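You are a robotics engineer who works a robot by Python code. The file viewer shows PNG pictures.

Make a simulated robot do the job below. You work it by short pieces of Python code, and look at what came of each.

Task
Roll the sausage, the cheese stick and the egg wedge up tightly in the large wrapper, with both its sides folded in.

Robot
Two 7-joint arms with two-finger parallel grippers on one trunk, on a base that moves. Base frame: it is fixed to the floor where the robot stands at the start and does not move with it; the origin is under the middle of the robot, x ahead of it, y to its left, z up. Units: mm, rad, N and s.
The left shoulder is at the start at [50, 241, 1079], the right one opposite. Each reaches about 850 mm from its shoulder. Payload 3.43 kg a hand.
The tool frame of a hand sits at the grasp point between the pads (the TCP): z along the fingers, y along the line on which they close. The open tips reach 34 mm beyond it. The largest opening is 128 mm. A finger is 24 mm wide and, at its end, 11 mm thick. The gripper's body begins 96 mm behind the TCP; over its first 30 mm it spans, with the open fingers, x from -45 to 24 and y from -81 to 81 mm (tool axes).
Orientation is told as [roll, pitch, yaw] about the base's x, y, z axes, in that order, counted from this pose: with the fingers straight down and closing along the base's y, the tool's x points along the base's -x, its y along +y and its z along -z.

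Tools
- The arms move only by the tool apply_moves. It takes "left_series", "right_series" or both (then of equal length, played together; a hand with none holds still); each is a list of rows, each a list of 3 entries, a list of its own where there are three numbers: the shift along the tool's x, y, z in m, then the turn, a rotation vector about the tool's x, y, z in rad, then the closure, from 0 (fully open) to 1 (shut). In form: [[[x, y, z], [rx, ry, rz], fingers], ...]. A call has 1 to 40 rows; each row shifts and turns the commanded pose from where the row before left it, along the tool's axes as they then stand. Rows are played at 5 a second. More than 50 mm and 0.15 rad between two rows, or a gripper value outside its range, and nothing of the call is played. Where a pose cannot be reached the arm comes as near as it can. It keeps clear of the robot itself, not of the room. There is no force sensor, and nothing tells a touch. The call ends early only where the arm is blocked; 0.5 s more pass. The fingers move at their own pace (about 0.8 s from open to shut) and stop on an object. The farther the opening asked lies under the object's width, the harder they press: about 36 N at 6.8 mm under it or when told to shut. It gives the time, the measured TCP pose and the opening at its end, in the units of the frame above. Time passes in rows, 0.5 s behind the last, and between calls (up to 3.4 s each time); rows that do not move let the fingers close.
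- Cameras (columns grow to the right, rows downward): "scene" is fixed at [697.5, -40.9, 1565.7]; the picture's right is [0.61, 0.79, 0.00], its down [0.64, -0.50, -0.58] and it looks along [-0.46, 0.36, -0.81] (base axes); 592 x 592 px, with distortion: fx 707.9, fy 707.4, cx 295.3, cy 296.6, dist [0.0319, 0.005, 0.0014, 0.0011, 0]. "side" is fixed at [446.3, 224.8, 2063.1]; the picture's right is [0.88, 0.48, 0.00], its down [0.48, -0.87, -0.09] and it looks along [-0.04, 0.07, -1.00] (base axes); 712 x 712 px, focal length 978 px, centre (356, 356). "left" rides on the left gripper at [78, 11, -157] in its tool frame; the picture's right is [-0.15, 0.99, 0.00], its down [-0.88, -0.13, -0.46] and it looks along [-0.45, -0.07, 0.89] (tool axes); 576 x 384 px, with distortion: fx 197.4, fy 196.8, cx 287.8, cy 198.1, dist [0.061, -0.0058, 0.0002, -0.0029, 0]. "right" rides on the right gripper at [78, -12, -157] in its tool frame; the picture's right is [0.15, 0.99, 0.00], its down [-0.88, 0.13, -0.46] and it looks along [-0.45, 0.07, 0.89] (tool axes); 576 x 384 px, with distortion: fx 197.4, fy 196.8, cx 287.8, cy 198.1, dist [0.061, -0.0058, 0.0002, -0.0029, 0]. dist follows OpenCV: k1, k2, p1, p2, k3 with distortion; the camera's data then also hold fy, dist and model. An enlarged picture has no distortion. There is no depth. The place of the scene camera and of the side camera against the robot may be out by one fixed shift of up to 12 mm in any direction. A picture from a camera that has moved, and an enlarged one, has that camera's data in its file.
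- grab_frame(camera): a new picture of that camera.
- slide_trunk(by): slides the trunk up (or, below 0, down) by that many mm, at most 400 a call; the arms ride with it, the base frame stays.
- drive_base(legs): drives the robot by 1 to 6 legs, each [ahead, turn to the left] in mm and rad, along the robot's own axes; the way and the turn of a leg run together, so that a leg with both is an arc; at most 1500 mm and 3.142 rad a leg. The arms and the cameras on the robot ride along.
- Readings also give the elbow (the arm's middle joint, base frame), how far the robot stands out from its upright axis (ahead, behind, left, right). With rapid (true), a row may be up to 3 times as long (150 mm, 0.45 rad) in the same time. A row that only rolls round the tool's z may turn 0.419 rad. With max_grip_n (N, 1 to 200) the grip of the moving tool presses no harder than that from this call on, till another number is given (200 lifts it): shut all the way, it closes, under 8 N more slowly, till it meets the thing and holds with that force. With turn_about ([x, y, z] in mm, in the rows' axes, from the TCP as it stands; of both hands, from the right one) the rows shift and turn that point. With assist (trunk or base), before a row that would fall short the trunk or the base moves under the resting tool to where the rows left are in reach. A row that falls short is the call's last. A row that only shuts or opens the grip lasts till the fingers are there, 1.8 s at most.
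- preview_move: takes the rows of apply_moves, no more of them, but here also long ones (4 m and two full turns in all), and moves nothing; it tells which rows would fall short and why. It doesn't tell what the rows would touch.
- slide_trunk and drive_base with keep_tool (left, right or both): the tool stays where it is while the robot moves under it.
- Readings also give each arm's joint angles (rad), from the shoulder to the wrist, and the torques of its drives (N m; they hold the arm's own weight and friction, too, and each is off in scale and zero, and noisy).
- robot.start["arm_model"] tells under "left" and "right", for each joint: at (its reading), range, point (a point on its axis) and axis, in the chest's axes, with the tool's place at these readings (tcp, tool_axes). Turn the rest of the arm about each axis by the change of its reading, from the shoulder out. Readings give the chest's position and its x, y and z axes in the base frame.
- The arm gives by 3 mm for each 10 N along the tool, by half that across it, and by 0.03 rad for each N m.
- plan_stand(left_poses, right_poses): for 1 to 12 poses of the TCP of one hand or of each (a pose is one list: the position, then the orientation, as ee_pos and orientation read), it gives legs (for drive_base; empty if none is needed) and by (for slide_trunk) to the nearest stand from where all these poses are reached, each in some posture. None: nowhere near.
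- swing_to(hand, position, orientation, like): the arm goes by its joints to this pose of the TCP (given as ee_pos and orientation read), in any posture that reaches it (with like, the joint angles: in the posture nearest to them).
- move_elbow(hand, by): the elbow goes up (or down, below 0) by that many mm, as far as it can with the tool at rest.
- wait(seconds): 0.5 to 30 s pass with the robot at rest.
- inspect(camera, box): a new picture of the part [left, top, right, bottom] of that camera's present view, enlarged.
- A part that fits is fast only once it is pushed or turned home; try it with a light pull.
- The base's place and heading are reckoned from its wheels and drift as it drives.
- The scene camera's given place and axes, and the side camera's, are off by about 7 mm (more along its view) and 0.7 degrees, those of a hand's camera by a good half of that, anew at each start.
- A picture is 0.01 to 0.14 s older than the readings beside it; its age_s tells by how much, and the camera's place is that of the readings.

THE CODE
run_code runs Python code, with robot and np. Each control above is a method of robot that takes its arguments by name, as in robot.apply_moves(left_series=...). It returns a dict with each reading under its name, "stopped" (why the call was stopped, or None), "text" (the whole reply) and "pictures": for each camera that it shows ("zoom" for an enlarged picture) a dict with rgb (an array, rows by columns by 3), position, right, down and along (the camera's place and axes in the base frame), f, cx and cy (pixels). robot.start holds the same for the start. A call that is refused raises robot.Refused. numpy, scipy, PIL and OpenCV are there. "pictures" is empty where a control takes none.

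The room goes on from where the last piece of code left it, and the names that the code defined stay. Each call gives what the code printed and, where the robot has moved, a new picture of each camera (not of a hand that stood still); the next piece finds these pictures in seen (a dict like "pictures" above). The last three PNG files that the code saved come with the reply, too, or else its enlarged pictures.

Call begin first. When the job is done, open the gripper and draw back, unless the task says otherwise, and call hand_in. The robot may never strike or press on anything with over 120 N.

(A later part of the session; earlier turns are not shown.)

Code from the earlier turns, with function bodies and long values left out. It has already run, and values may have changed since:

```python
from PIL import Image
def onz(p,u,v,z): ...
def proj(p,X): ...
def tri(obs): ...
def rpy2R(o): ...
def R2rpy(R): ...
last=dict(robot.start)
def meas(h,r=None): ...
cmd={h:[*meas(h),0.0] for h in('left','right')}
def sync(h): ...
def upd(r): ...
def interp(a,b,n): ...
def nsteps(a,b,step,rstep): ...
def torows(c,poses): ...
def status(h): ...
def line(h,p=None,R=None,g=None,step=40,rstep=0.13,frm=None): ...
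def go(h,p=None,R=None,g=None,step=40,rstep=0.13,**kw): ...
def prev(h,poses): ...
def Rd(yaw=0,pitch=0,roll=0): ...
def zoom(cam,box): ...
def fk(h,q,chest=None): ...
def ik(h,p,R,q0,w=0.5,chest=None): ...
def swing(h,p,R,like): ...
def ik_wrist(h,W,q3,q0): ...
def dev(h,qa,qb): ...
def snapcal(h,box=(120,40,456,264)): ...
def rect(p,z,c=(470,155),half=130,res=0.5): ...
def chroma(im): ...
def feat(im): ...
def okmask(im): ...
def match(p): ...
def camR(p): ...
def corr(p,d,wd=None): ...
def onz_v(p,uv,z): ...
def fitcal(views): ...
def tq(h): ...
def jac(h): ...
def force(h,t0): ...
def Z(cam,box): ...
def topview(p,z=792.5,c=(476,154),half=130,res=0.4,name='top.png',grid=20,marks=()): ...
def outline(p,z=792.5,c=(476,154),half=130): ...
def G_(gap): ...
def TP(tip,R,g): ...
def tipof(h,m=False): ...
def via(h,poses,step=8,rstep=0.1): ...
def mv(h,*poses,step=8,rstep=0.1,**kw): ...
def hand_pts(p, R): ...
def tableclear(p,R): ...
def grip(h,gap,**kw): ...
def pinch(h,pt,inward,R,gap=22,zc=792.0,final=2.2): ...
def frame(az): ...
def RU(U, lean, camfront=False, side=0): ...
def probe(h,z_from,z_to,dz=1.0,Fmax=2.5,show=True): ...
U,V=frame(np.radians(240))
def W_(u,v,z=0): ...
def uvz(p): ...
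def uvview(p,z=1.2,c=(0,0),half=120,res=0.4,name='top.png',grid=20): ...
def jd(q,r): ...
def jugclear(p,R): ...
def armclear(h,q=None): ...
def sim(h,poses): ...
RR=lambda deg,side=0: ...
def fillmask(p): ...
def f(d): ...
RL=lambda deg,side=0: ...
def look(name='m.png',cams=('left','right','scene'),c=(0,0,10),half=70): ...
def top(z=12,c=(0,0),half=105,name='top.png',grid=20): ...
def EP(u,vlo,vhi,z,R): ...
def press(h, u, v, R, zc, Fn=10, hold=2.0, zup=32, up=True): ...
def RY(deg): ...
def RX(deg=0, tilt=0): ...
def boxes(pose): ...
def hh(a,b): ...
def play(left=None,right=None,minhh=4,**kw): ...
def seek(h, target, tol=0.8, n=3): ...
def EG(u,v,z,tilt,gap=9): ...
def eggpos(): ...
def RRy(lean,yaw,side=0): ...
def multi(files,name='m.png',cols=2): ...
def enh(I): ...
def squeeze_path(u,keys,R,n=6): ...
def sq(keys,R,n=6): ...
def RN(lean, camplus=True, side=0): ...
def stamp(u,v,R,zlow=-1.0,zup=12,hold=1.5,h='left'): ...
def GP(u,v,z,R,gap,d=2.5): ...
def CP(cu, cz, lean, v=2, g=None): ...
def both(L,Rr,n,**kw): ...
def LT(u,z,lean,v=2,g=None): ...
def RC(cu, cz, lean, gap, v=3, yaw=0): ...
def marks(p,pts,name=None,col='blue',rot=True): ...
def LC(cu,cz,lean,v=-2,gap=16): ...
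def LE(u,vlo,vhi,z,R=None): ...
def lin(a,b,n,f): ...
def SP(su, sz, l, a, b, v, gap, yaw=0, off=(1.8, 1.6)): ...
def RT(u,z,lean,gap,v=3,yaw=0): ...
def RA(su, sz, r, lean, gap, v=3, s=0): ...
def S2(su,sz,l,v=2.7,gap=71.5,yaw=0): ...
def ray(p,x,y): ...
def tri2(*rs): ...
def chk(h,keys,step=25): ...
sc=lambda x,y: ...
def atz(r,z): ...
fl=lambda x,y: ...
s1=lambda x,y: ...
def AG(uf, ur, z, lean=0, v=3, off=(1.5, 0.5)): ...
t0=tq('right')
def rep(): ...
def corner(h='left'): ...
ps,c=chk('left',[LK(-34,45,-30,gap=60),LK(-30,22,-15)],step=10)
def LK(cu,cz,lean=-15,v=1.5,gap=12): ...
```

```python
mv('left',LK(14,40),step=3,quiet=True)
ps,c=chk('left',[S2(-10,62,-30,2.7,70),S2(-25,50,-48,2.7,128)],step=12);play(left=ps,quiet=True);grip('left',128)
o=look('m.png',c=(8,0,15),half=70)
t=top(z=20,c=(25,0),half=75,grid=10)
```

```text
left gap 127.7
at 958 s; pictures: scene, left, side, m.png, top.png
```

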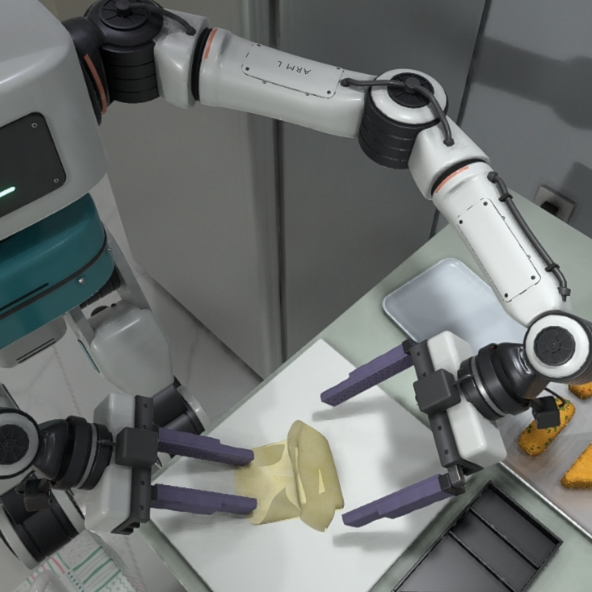

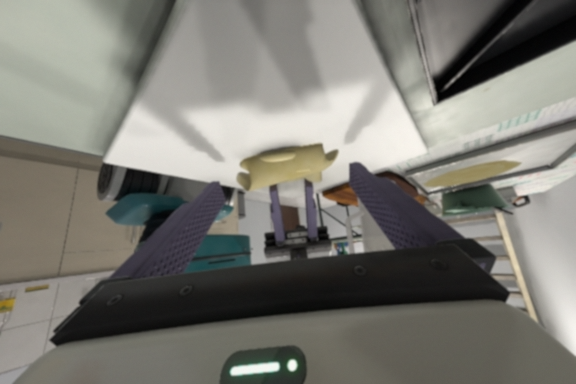

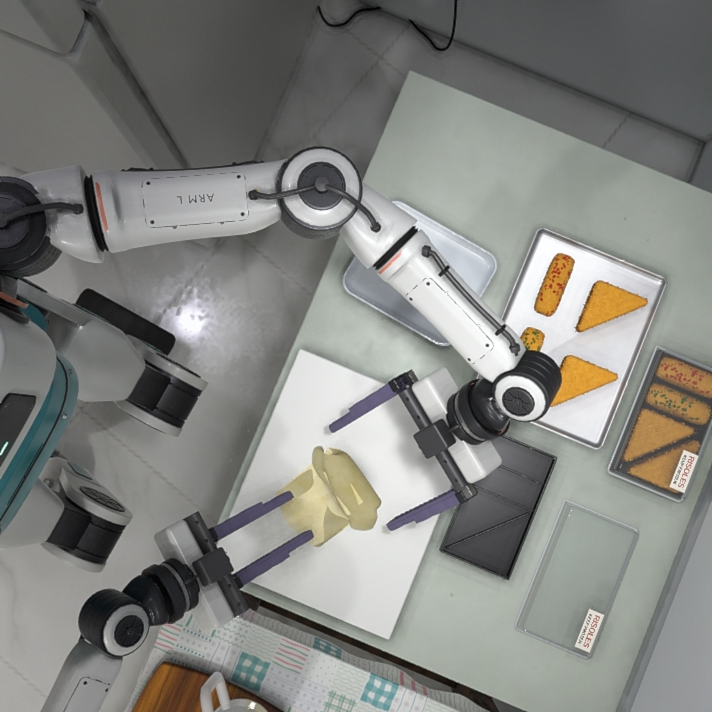

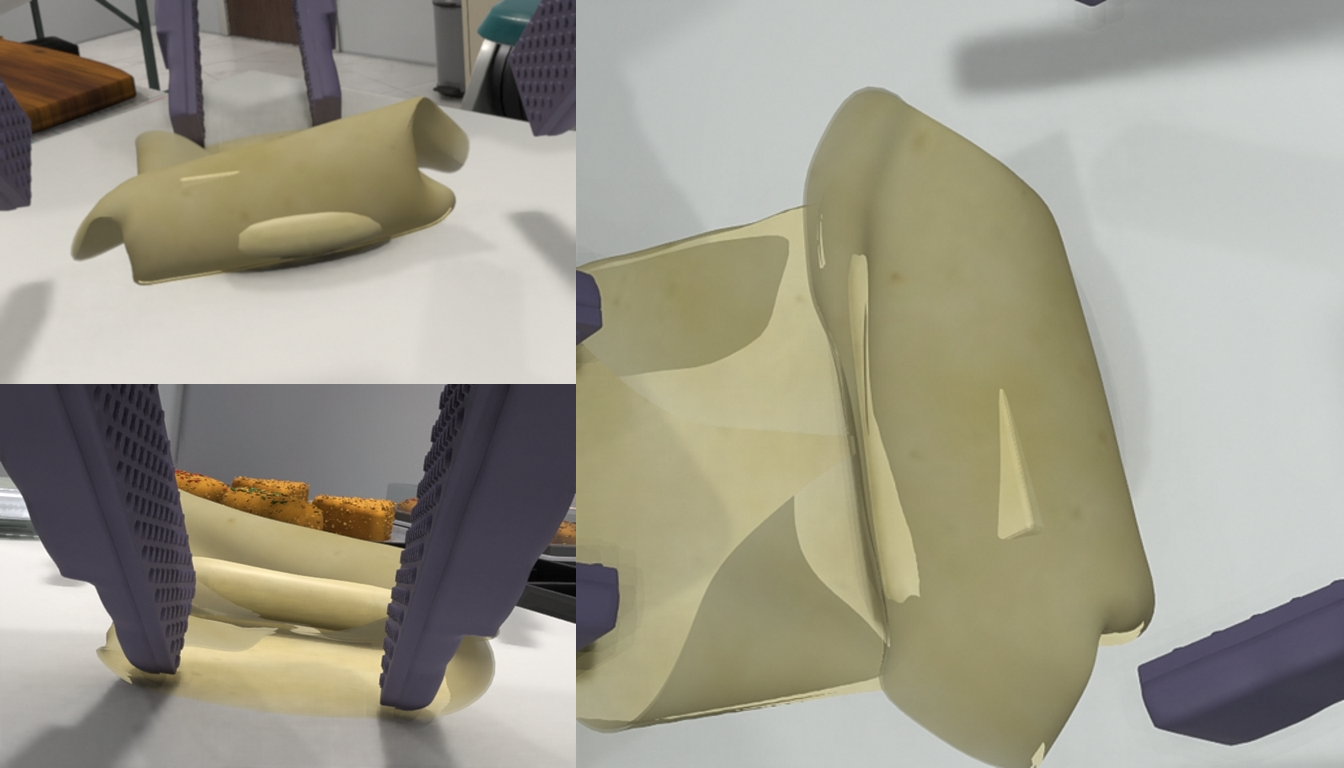

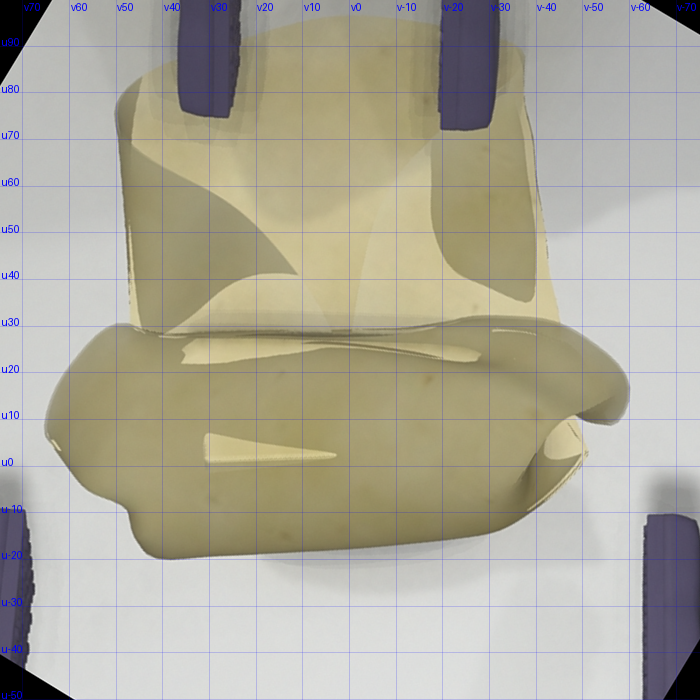

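```python
o2=look('m2.png',cams=('right',),c=(24,3,14),half=38);p=o2['right']
marks(p,[(f'{z}',(27,v,z)) for v in (-20,0,20) for z in (5,10,15,20)]+[(f't{z}',(21,v,z)) for v in (-10,10) for z in (20,25,30)],name='m2.png')
I=Image.open('m2.png');I.resize((1152,768),Image.BICUBIC).save('m2.png')
print(uvz(tipof('right',True)).round(1),force('right',t0).round(1))
```

```text
[79.8  2.4 11.6] [-0.1 -0.2 -4.9]
at 958 s; pictures: m2.png
```

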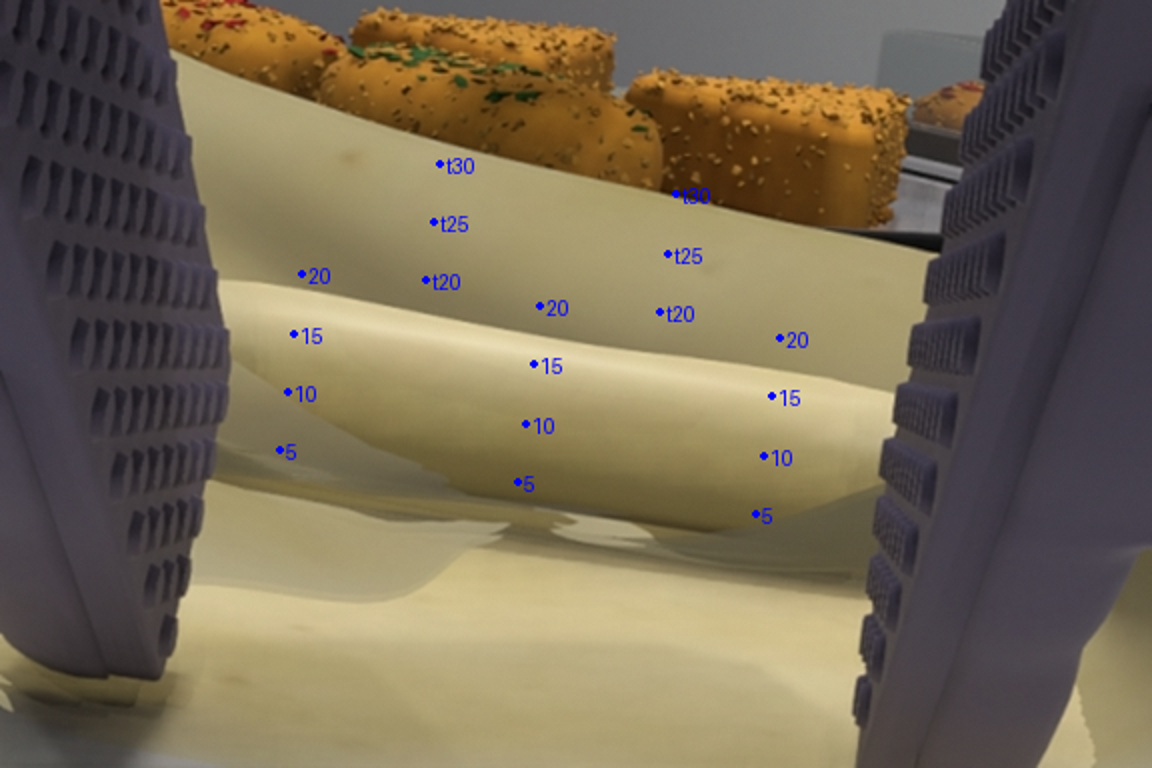

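```python
def LR(ru,rz,lean=-10,v=4,gap=30,off=(1.5,-0.3)):
    # left pose by its rear fingertip corner
    a=np.radians(-lean);return TP(W_(ru+12*np.cos(a)+off[0],v,rz+12*np.sin(a)+off[1]),RL(lean),G_(gap))
def rcorner(h='left'):
    p,R=meas(h);t=p+34*R[:,2];c=[uvz(t+s*12*R[:,0]) for s in(1,-1)];return min(c,key=lambda x:x[0]).round(1)
ps,c=chk('left',[LR(0,62,-25,gap=70),LR(35,50,-12)],step=10);print(c[1:],hh(LR(35,6),tuple(cmd['right'])));play(left=ps,quiet=True);grip('left',30)
mv('left',LR(35,14,-12),step=6,quiet=True);mv('left',LR(35,6.5,-12),step=2.5,quiet=True);print(rcorner())
tl0=tq('left')
mv('left',LR(27,6.0,-12),LR(20,6.0,-12),step=1.5,quiet=True);print(rcorner(),force('left',tl0).round(1),force('right',t0).round(1))
o=look('m.png',c=(6,0,15),half=70)
```

```text
(34, 175, 98) 10.099855980020578
left gap 32.2
[34.   2.   6.5]
[18.2  3.6  5.7] [ 0.1 -0.  -0.8] [ 0.   0.2 -5.4]
at 971 s; pictures: scene, left, side, m.png
```

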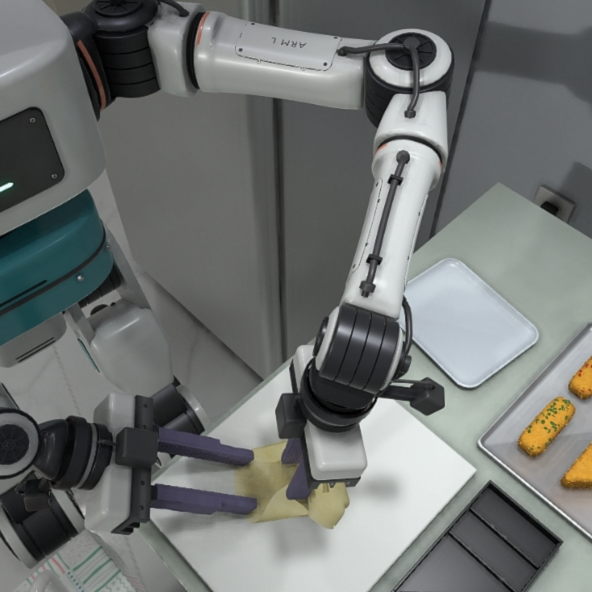

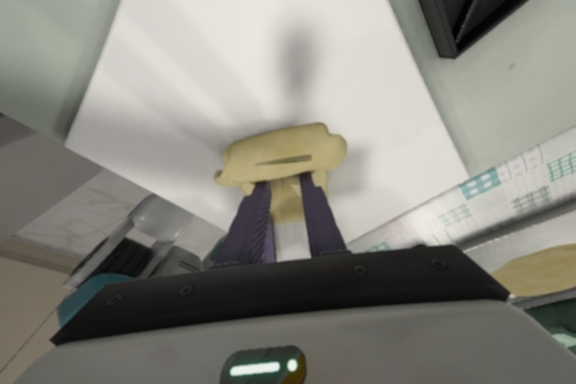

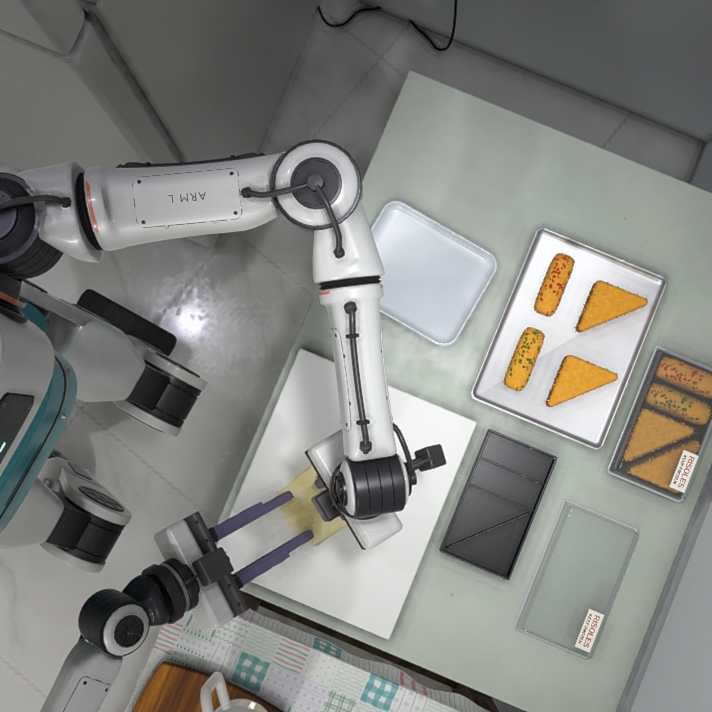

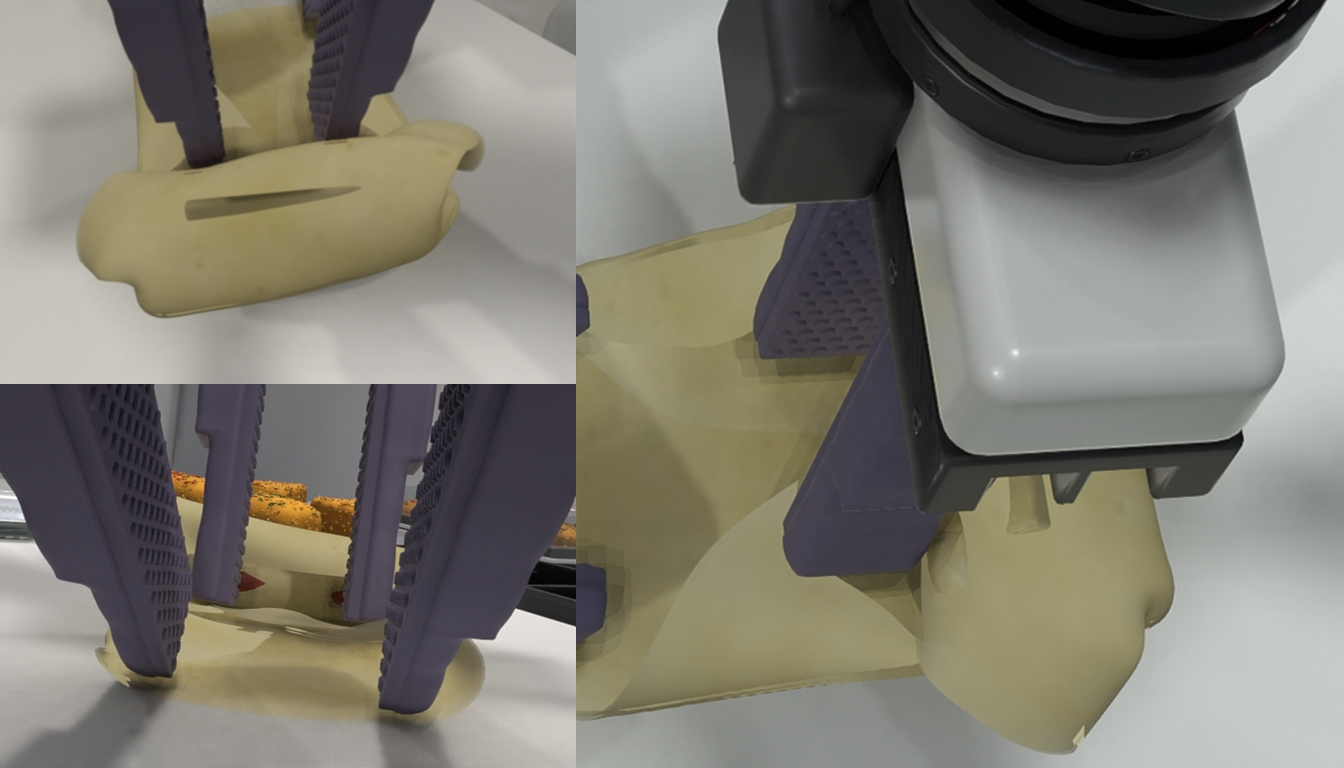

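```python
o2=look('m2.png',cams=('right',),c=(17,3,12),half=30);p=o2['right']
marks(p,[(f'{z}',(17,v,z)) for v in (3,) for z in (5,10,15,20)]+[(f'u{u}',(u,9,5)) for u in (20,25,30,40)]+[(f't{z}',(-3,v,z)) for v in (-5,10) for z in (25,30,35)],name='m2.png')
I=Image.open('m2.png');I.resize((1152,768),Image.BICUBIC).save('m2.png')
pL=o['left'];marks(pL,[(f'{u}',(u,v,11)) for u in (-15,-20,-25,-30) for v in (0,)],name='l.png')
```

```text
at 971 s; pictures: m2.png, l.png
```

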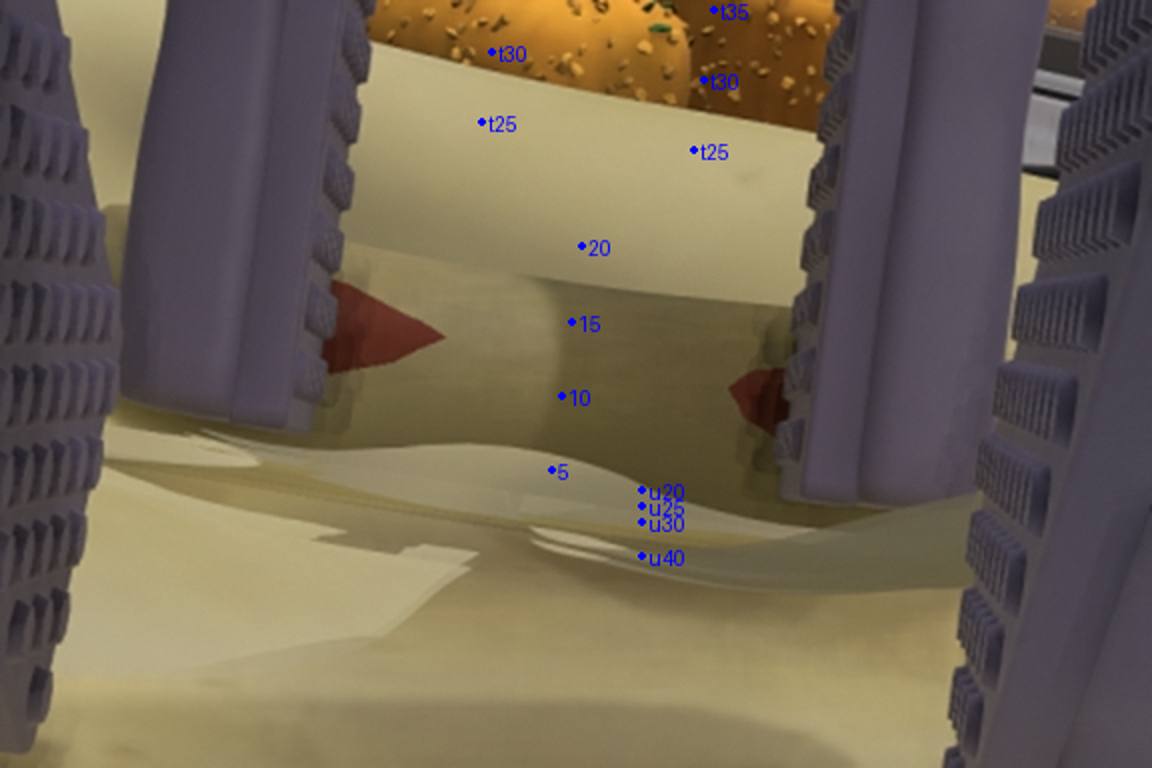

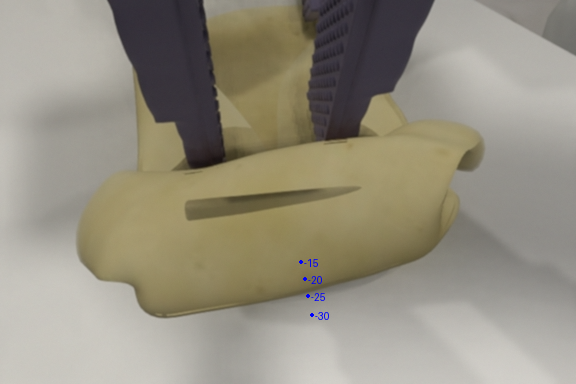

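```python
mv('left',LR(16.5,5.6,-12),step=1.2,quiet=True);print(rcorner(),force('left',tl0).round(1),force('right',t0).round(1))
o1=look('m1.png',c=(2,0,15),half=70)
upd(robot.wait(seconds=4))
mv('left',LR(20,8,-12),LR(30,13,-12),step=2,quiet=True);mv('left',LR(32,50,-12),step=8,quiet=True)
ps,c=chk('left',[S2(-10,66,-30,2.7,90),S2(-28,50,-48,2.7,128)],step=12);play(left=ps,quiet=True)
o=look('m.png',c=(2,0,15),half=70)
t=top(z=15,c=(20,0),half=75,grid=10)
```

```text
[15.3  1.9  7.3] [ 1.3  0.2 -2.1] [-0.5 -0.1 -5. ]
at 982 s; pictures: scene, left, side, m1.png, m.png, top.png
```

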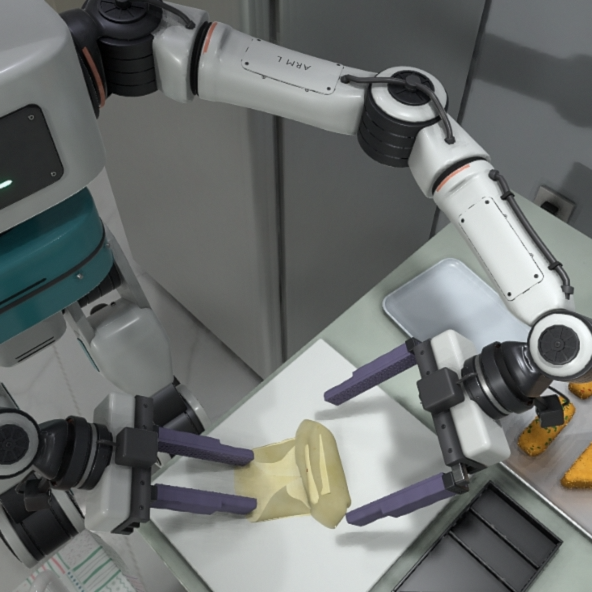

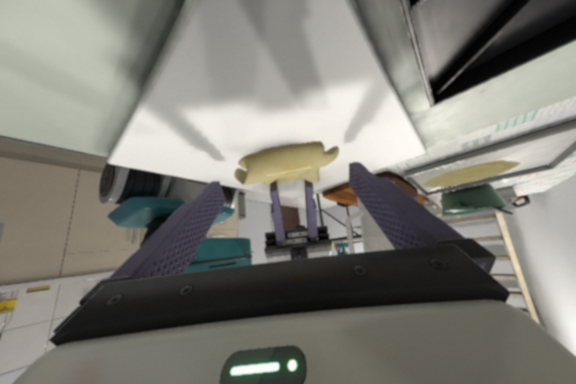

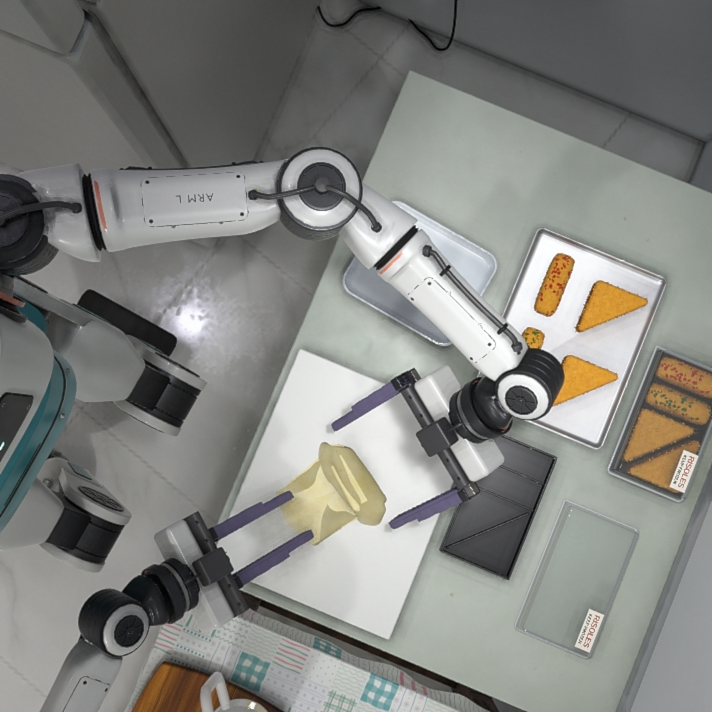

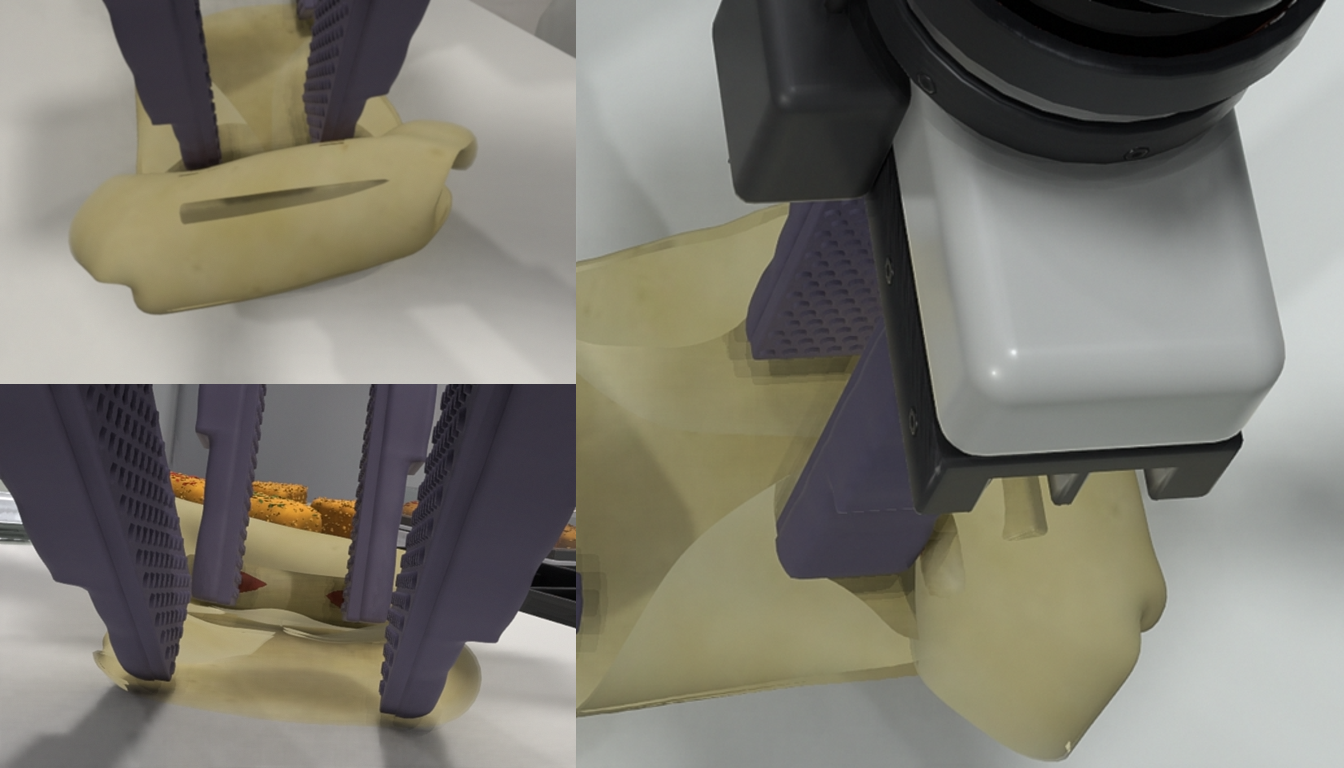

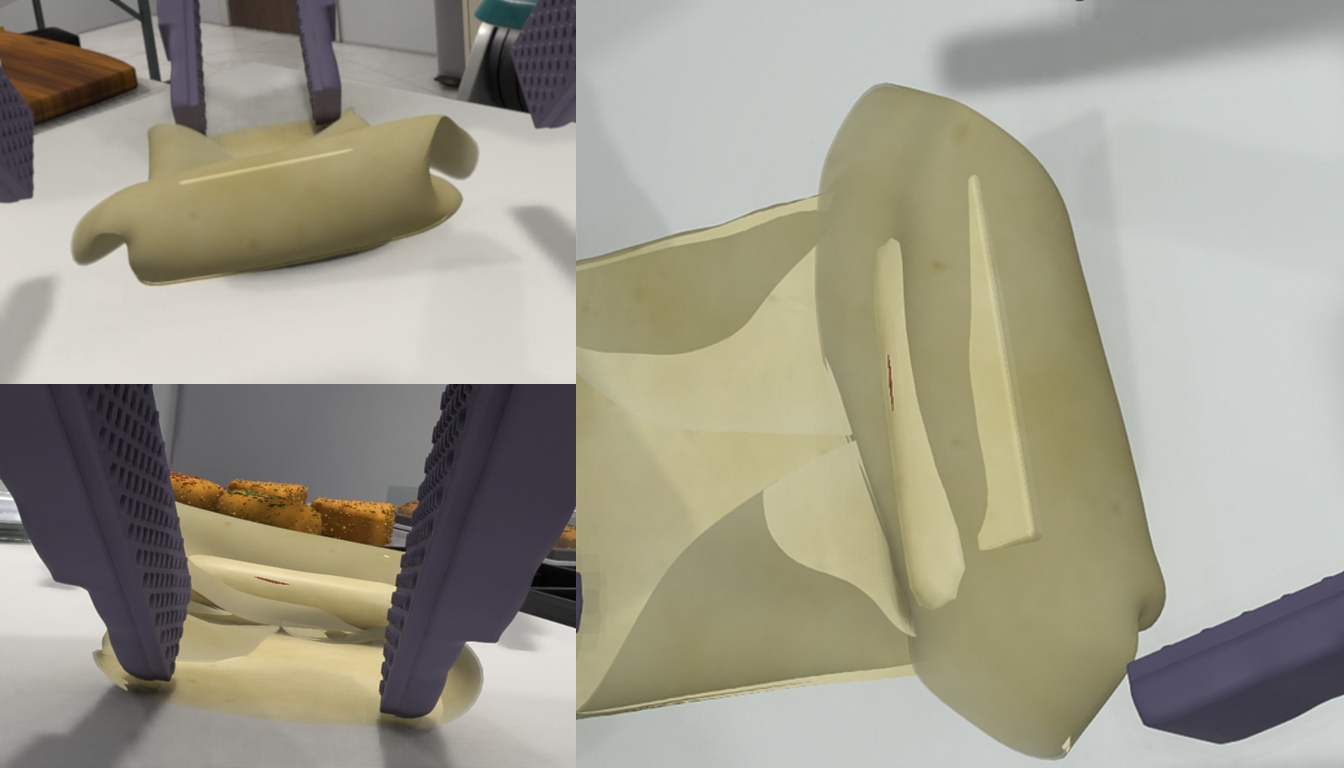

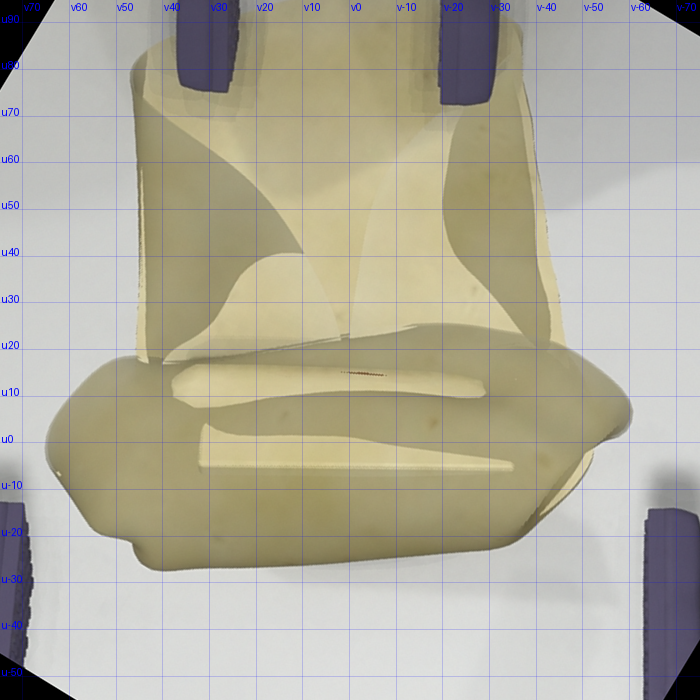

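```python
A_,B_=4.0,3.0
def S3(su,sz,l,v=3.0,gap=71.5,yaw=0): return SP(su,sz,l,A_,B_,v,gap,yaw,off=(1.5,0.2))
def sest():
    p,R=meas('left');t=uvz(p+34*R[:,2]);l=np.degrees(np.arcsin(-(R[:,2]@U)));r=np.radians(l)
    ax=np.array([-np.sin(r),-np.cos(r)]);la=np.array([np.cos(r),-np.sin(r)]);s=np.array([t[0],t[2]])-A_*ax-B_*la
    print('lean',round(l,1),'grip point',s.round(1),'v',round(t[1],1),'tip',t.round(1),'low corner z',round(t[2]-12*abs(np.sin(r)),1),'gap',last['left_finger_gap']);return s
ps,c=chk('left',[S3(-5,55,-35,3.5,128),S3(7,32,-27,3.5,128)],step=10);print(c[1:]);play(left=ps,quiet=True)
mv('left',S3(9,19,-27,3.5,128),step=4,quiet=True);sest()
play(left=lin((9,19,-27,3.5,128),(9,12.5,-27,3.5,100),8,S3),quiet=True);grip('left',100);sest()
o=look('m.png',c=(2,0,15),half=70)
```

```text
(57, 242, 95)
lean -26.8 grip point [ 7.4 19.8] v 1.7 tip [11.9  1.7 17.6] low corner z 12.1 gap 127.8
left gap 99.8
lean -26.6 grip point [ 7.9 14.7] v 1.9 tip [12.4  1.9 12.5] low corner z 7.1 gap 99.8
at 995 s; pictures: scene, left, side, m.png
```

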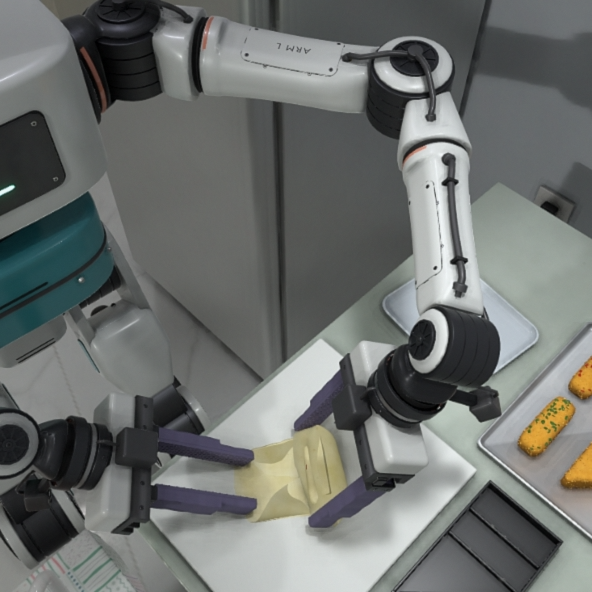

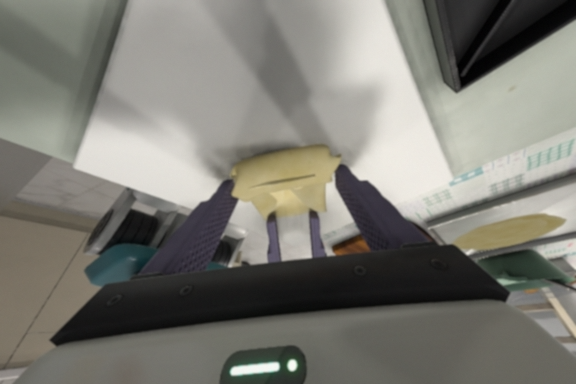

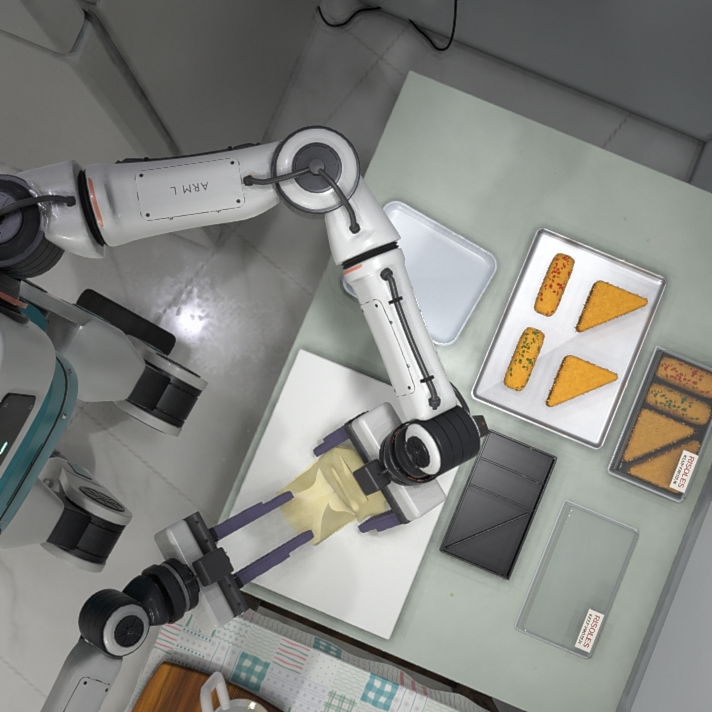

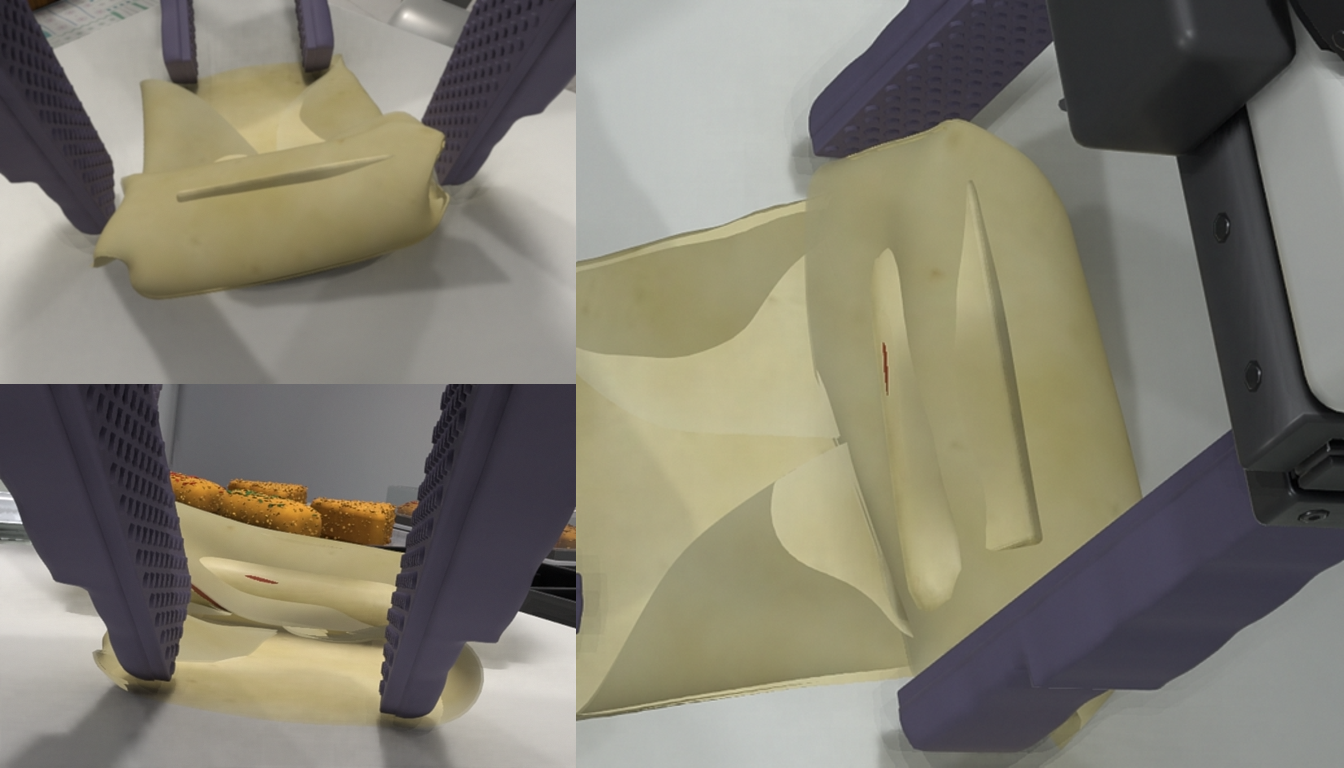

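```python
play(left=lin((9,12.5,-27,3.5,100),(10,10.0,-27,4,90),3,S3),quiet=True);sest()
tl0=tq('left')
grip('left',71.5);s=sest();print(force('left',tl0).round(1))
o=look('m.png',c=(2,0,15),half=66)
```

```text
lean -26.6 grip point [ 9.3 11.8] v 2.4 tip [13.8  2.4  9.6] low corner z 4.2 gap 90.1
left gap 75.1
lean -26.8 grip point [ 9.5 12.3] v 1.8 tip [14.   1.8 10.1] low corner z 4.6 gap 75.1
[-0.1 -0.3  1. ]
at 998 s; pictures: scene, left, side, m.png
```

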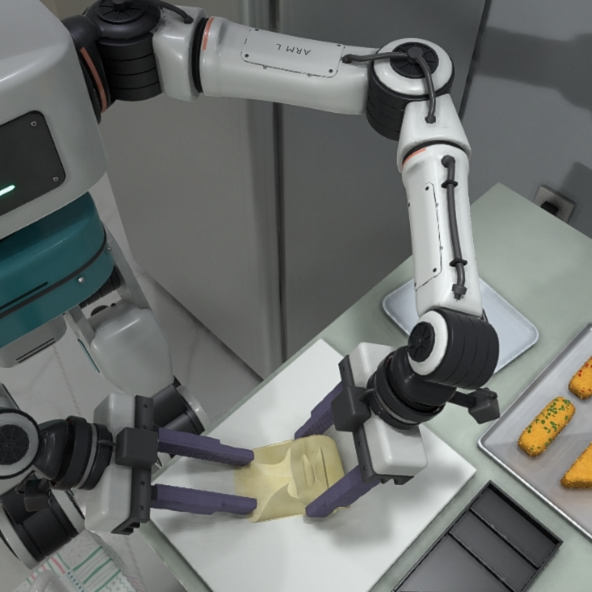

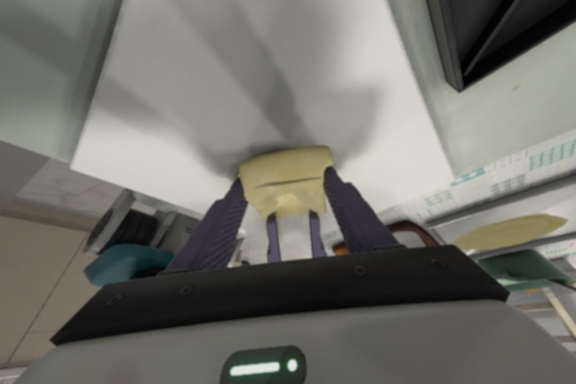

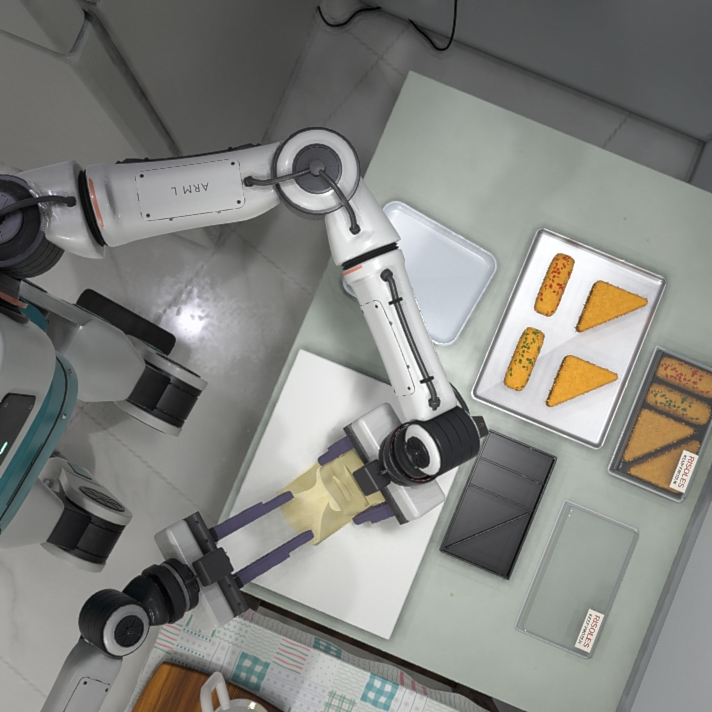

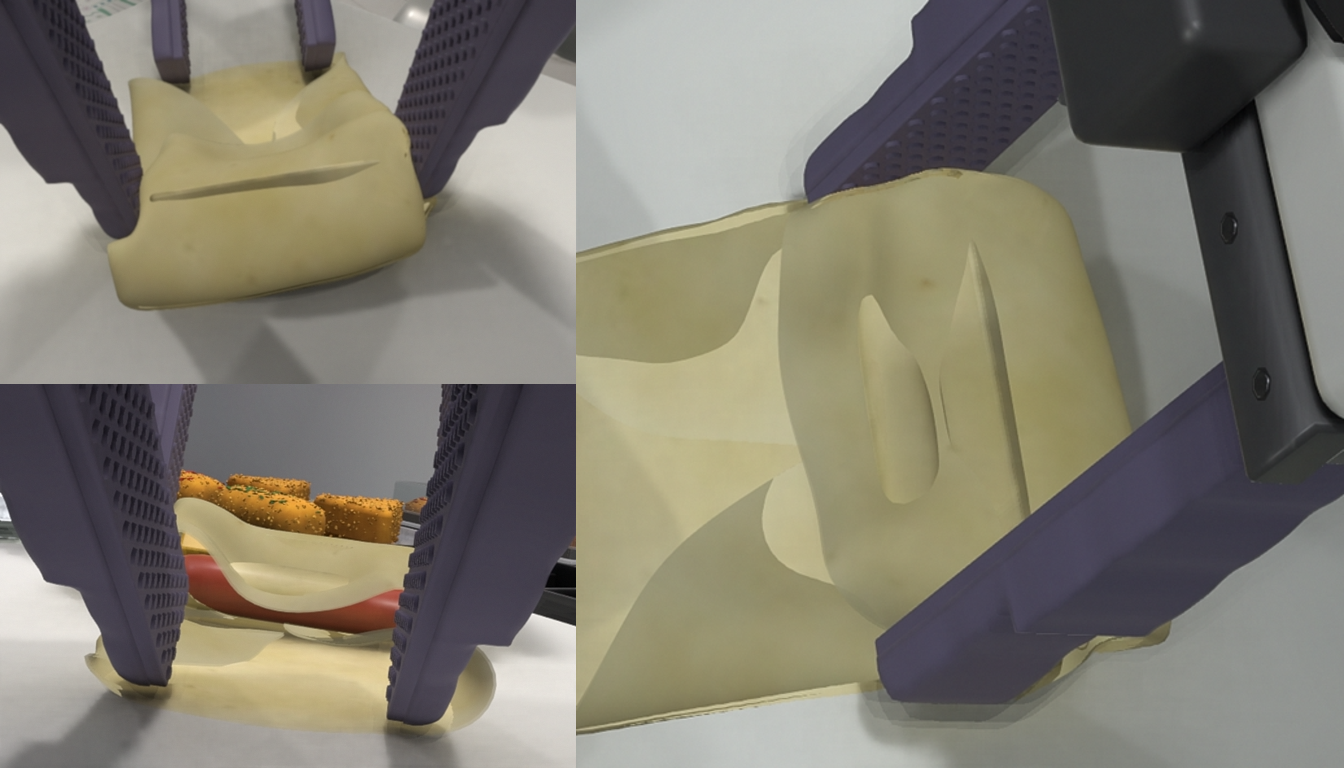

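```python
mv('right',RC(86,12,54,44,v=3,yaw=-3),step=4,quiet=True)
mv('right',RC(62,26,54,110,v=3,yaw=0),step=8,quiet=True);grip('right',110)
o2=look('m2.png',cams=('right',),c=(15,2,15),half=44)
I=Image.open('m2.png');I.resize((1344,896),Image.BICUBIC).save('m2.png')
```

```text
right gap 110.4
at 1001 s; pictures: scene, right, side, m2.png
```

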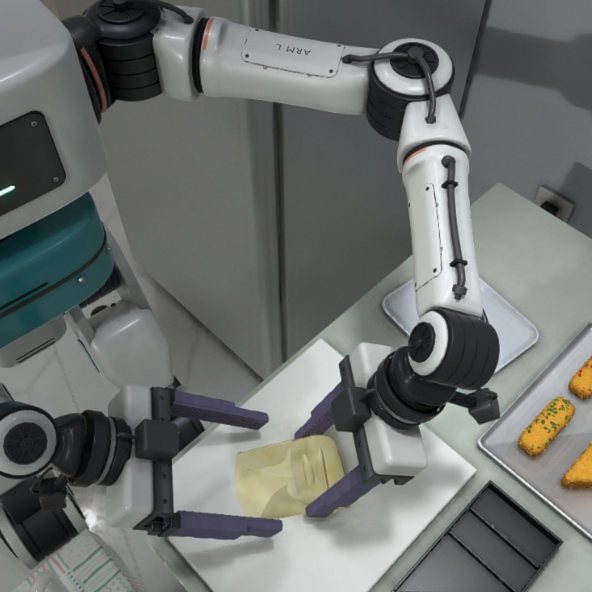

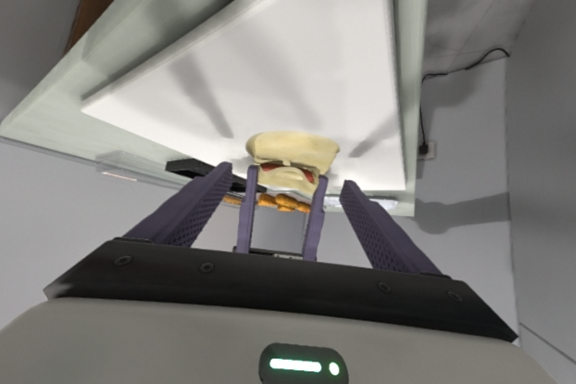

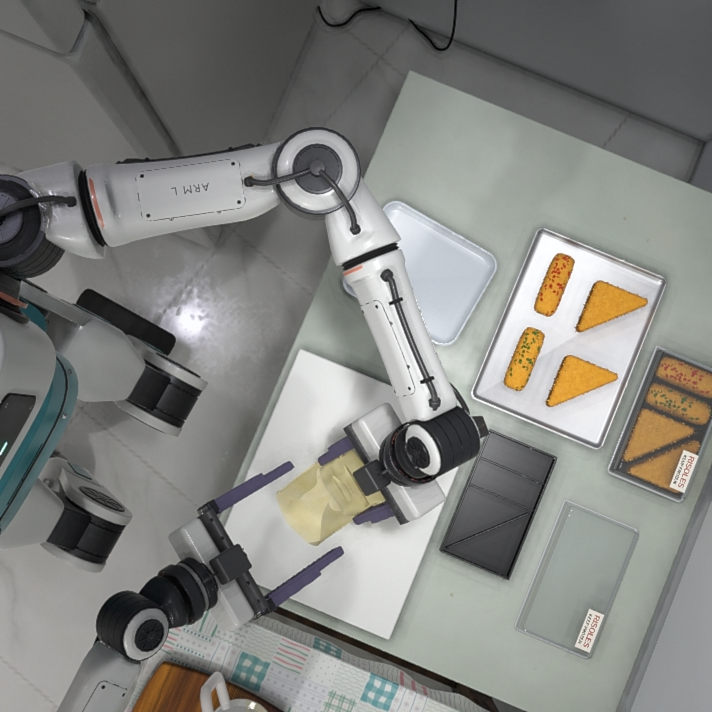

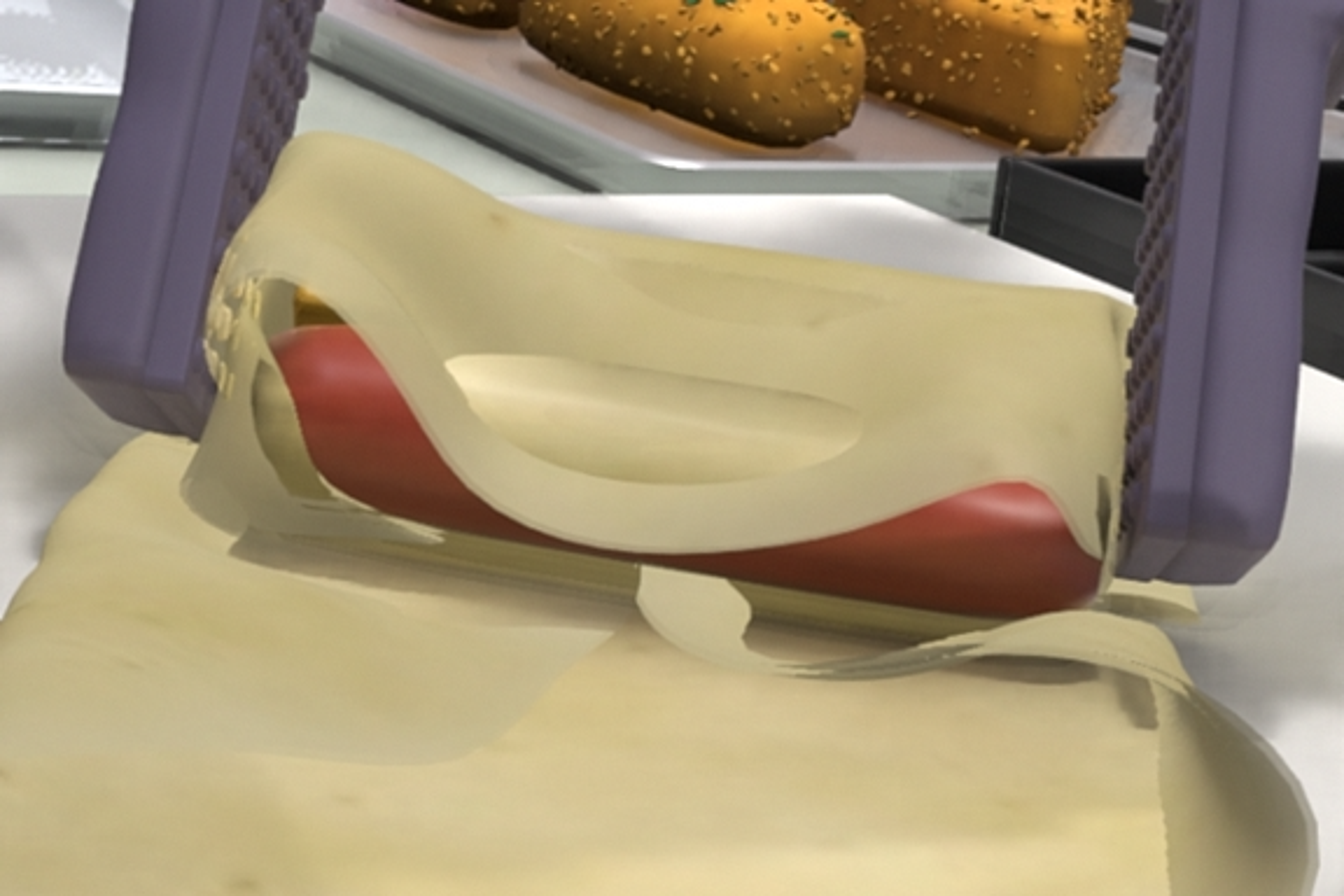

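```python
mv('right',RC(85,14,54,44,v=3,yaw=-3),step=8,quiet=True);grip('right',44);t0=tq('right')
mv('right',RC(85,0.5,54,44,v=3,yaw=-3),step=2.5,quiet=True)
print('right',uvz(tipof('right',True)).round(1),force('right',t0).round(1))
tl0=tq('left')
play(left=lin((10,10,-27,4),(10.5,14,-15,4),4,S3)+lin((10.5,14,-15,4),(12,19,4,4),6,S3),quiet=True);s=sest();print(force('left',tl0).round(1))
o=look('m.png',c=(6,0,15),half=60)
```

```text
right gap 44.1
right [80.5  2.8 10.5] [-0.5 -0.9 -3.1]
lean 4.2 grip point [ 8.8 21.2] v 1.9 tip [11.5  1.9 17. ] low corner z 16.1 gap 75.0
[ 2.   0.  -0.7]
at 1006 s; pictures: scene, right, left, side, m.png
```

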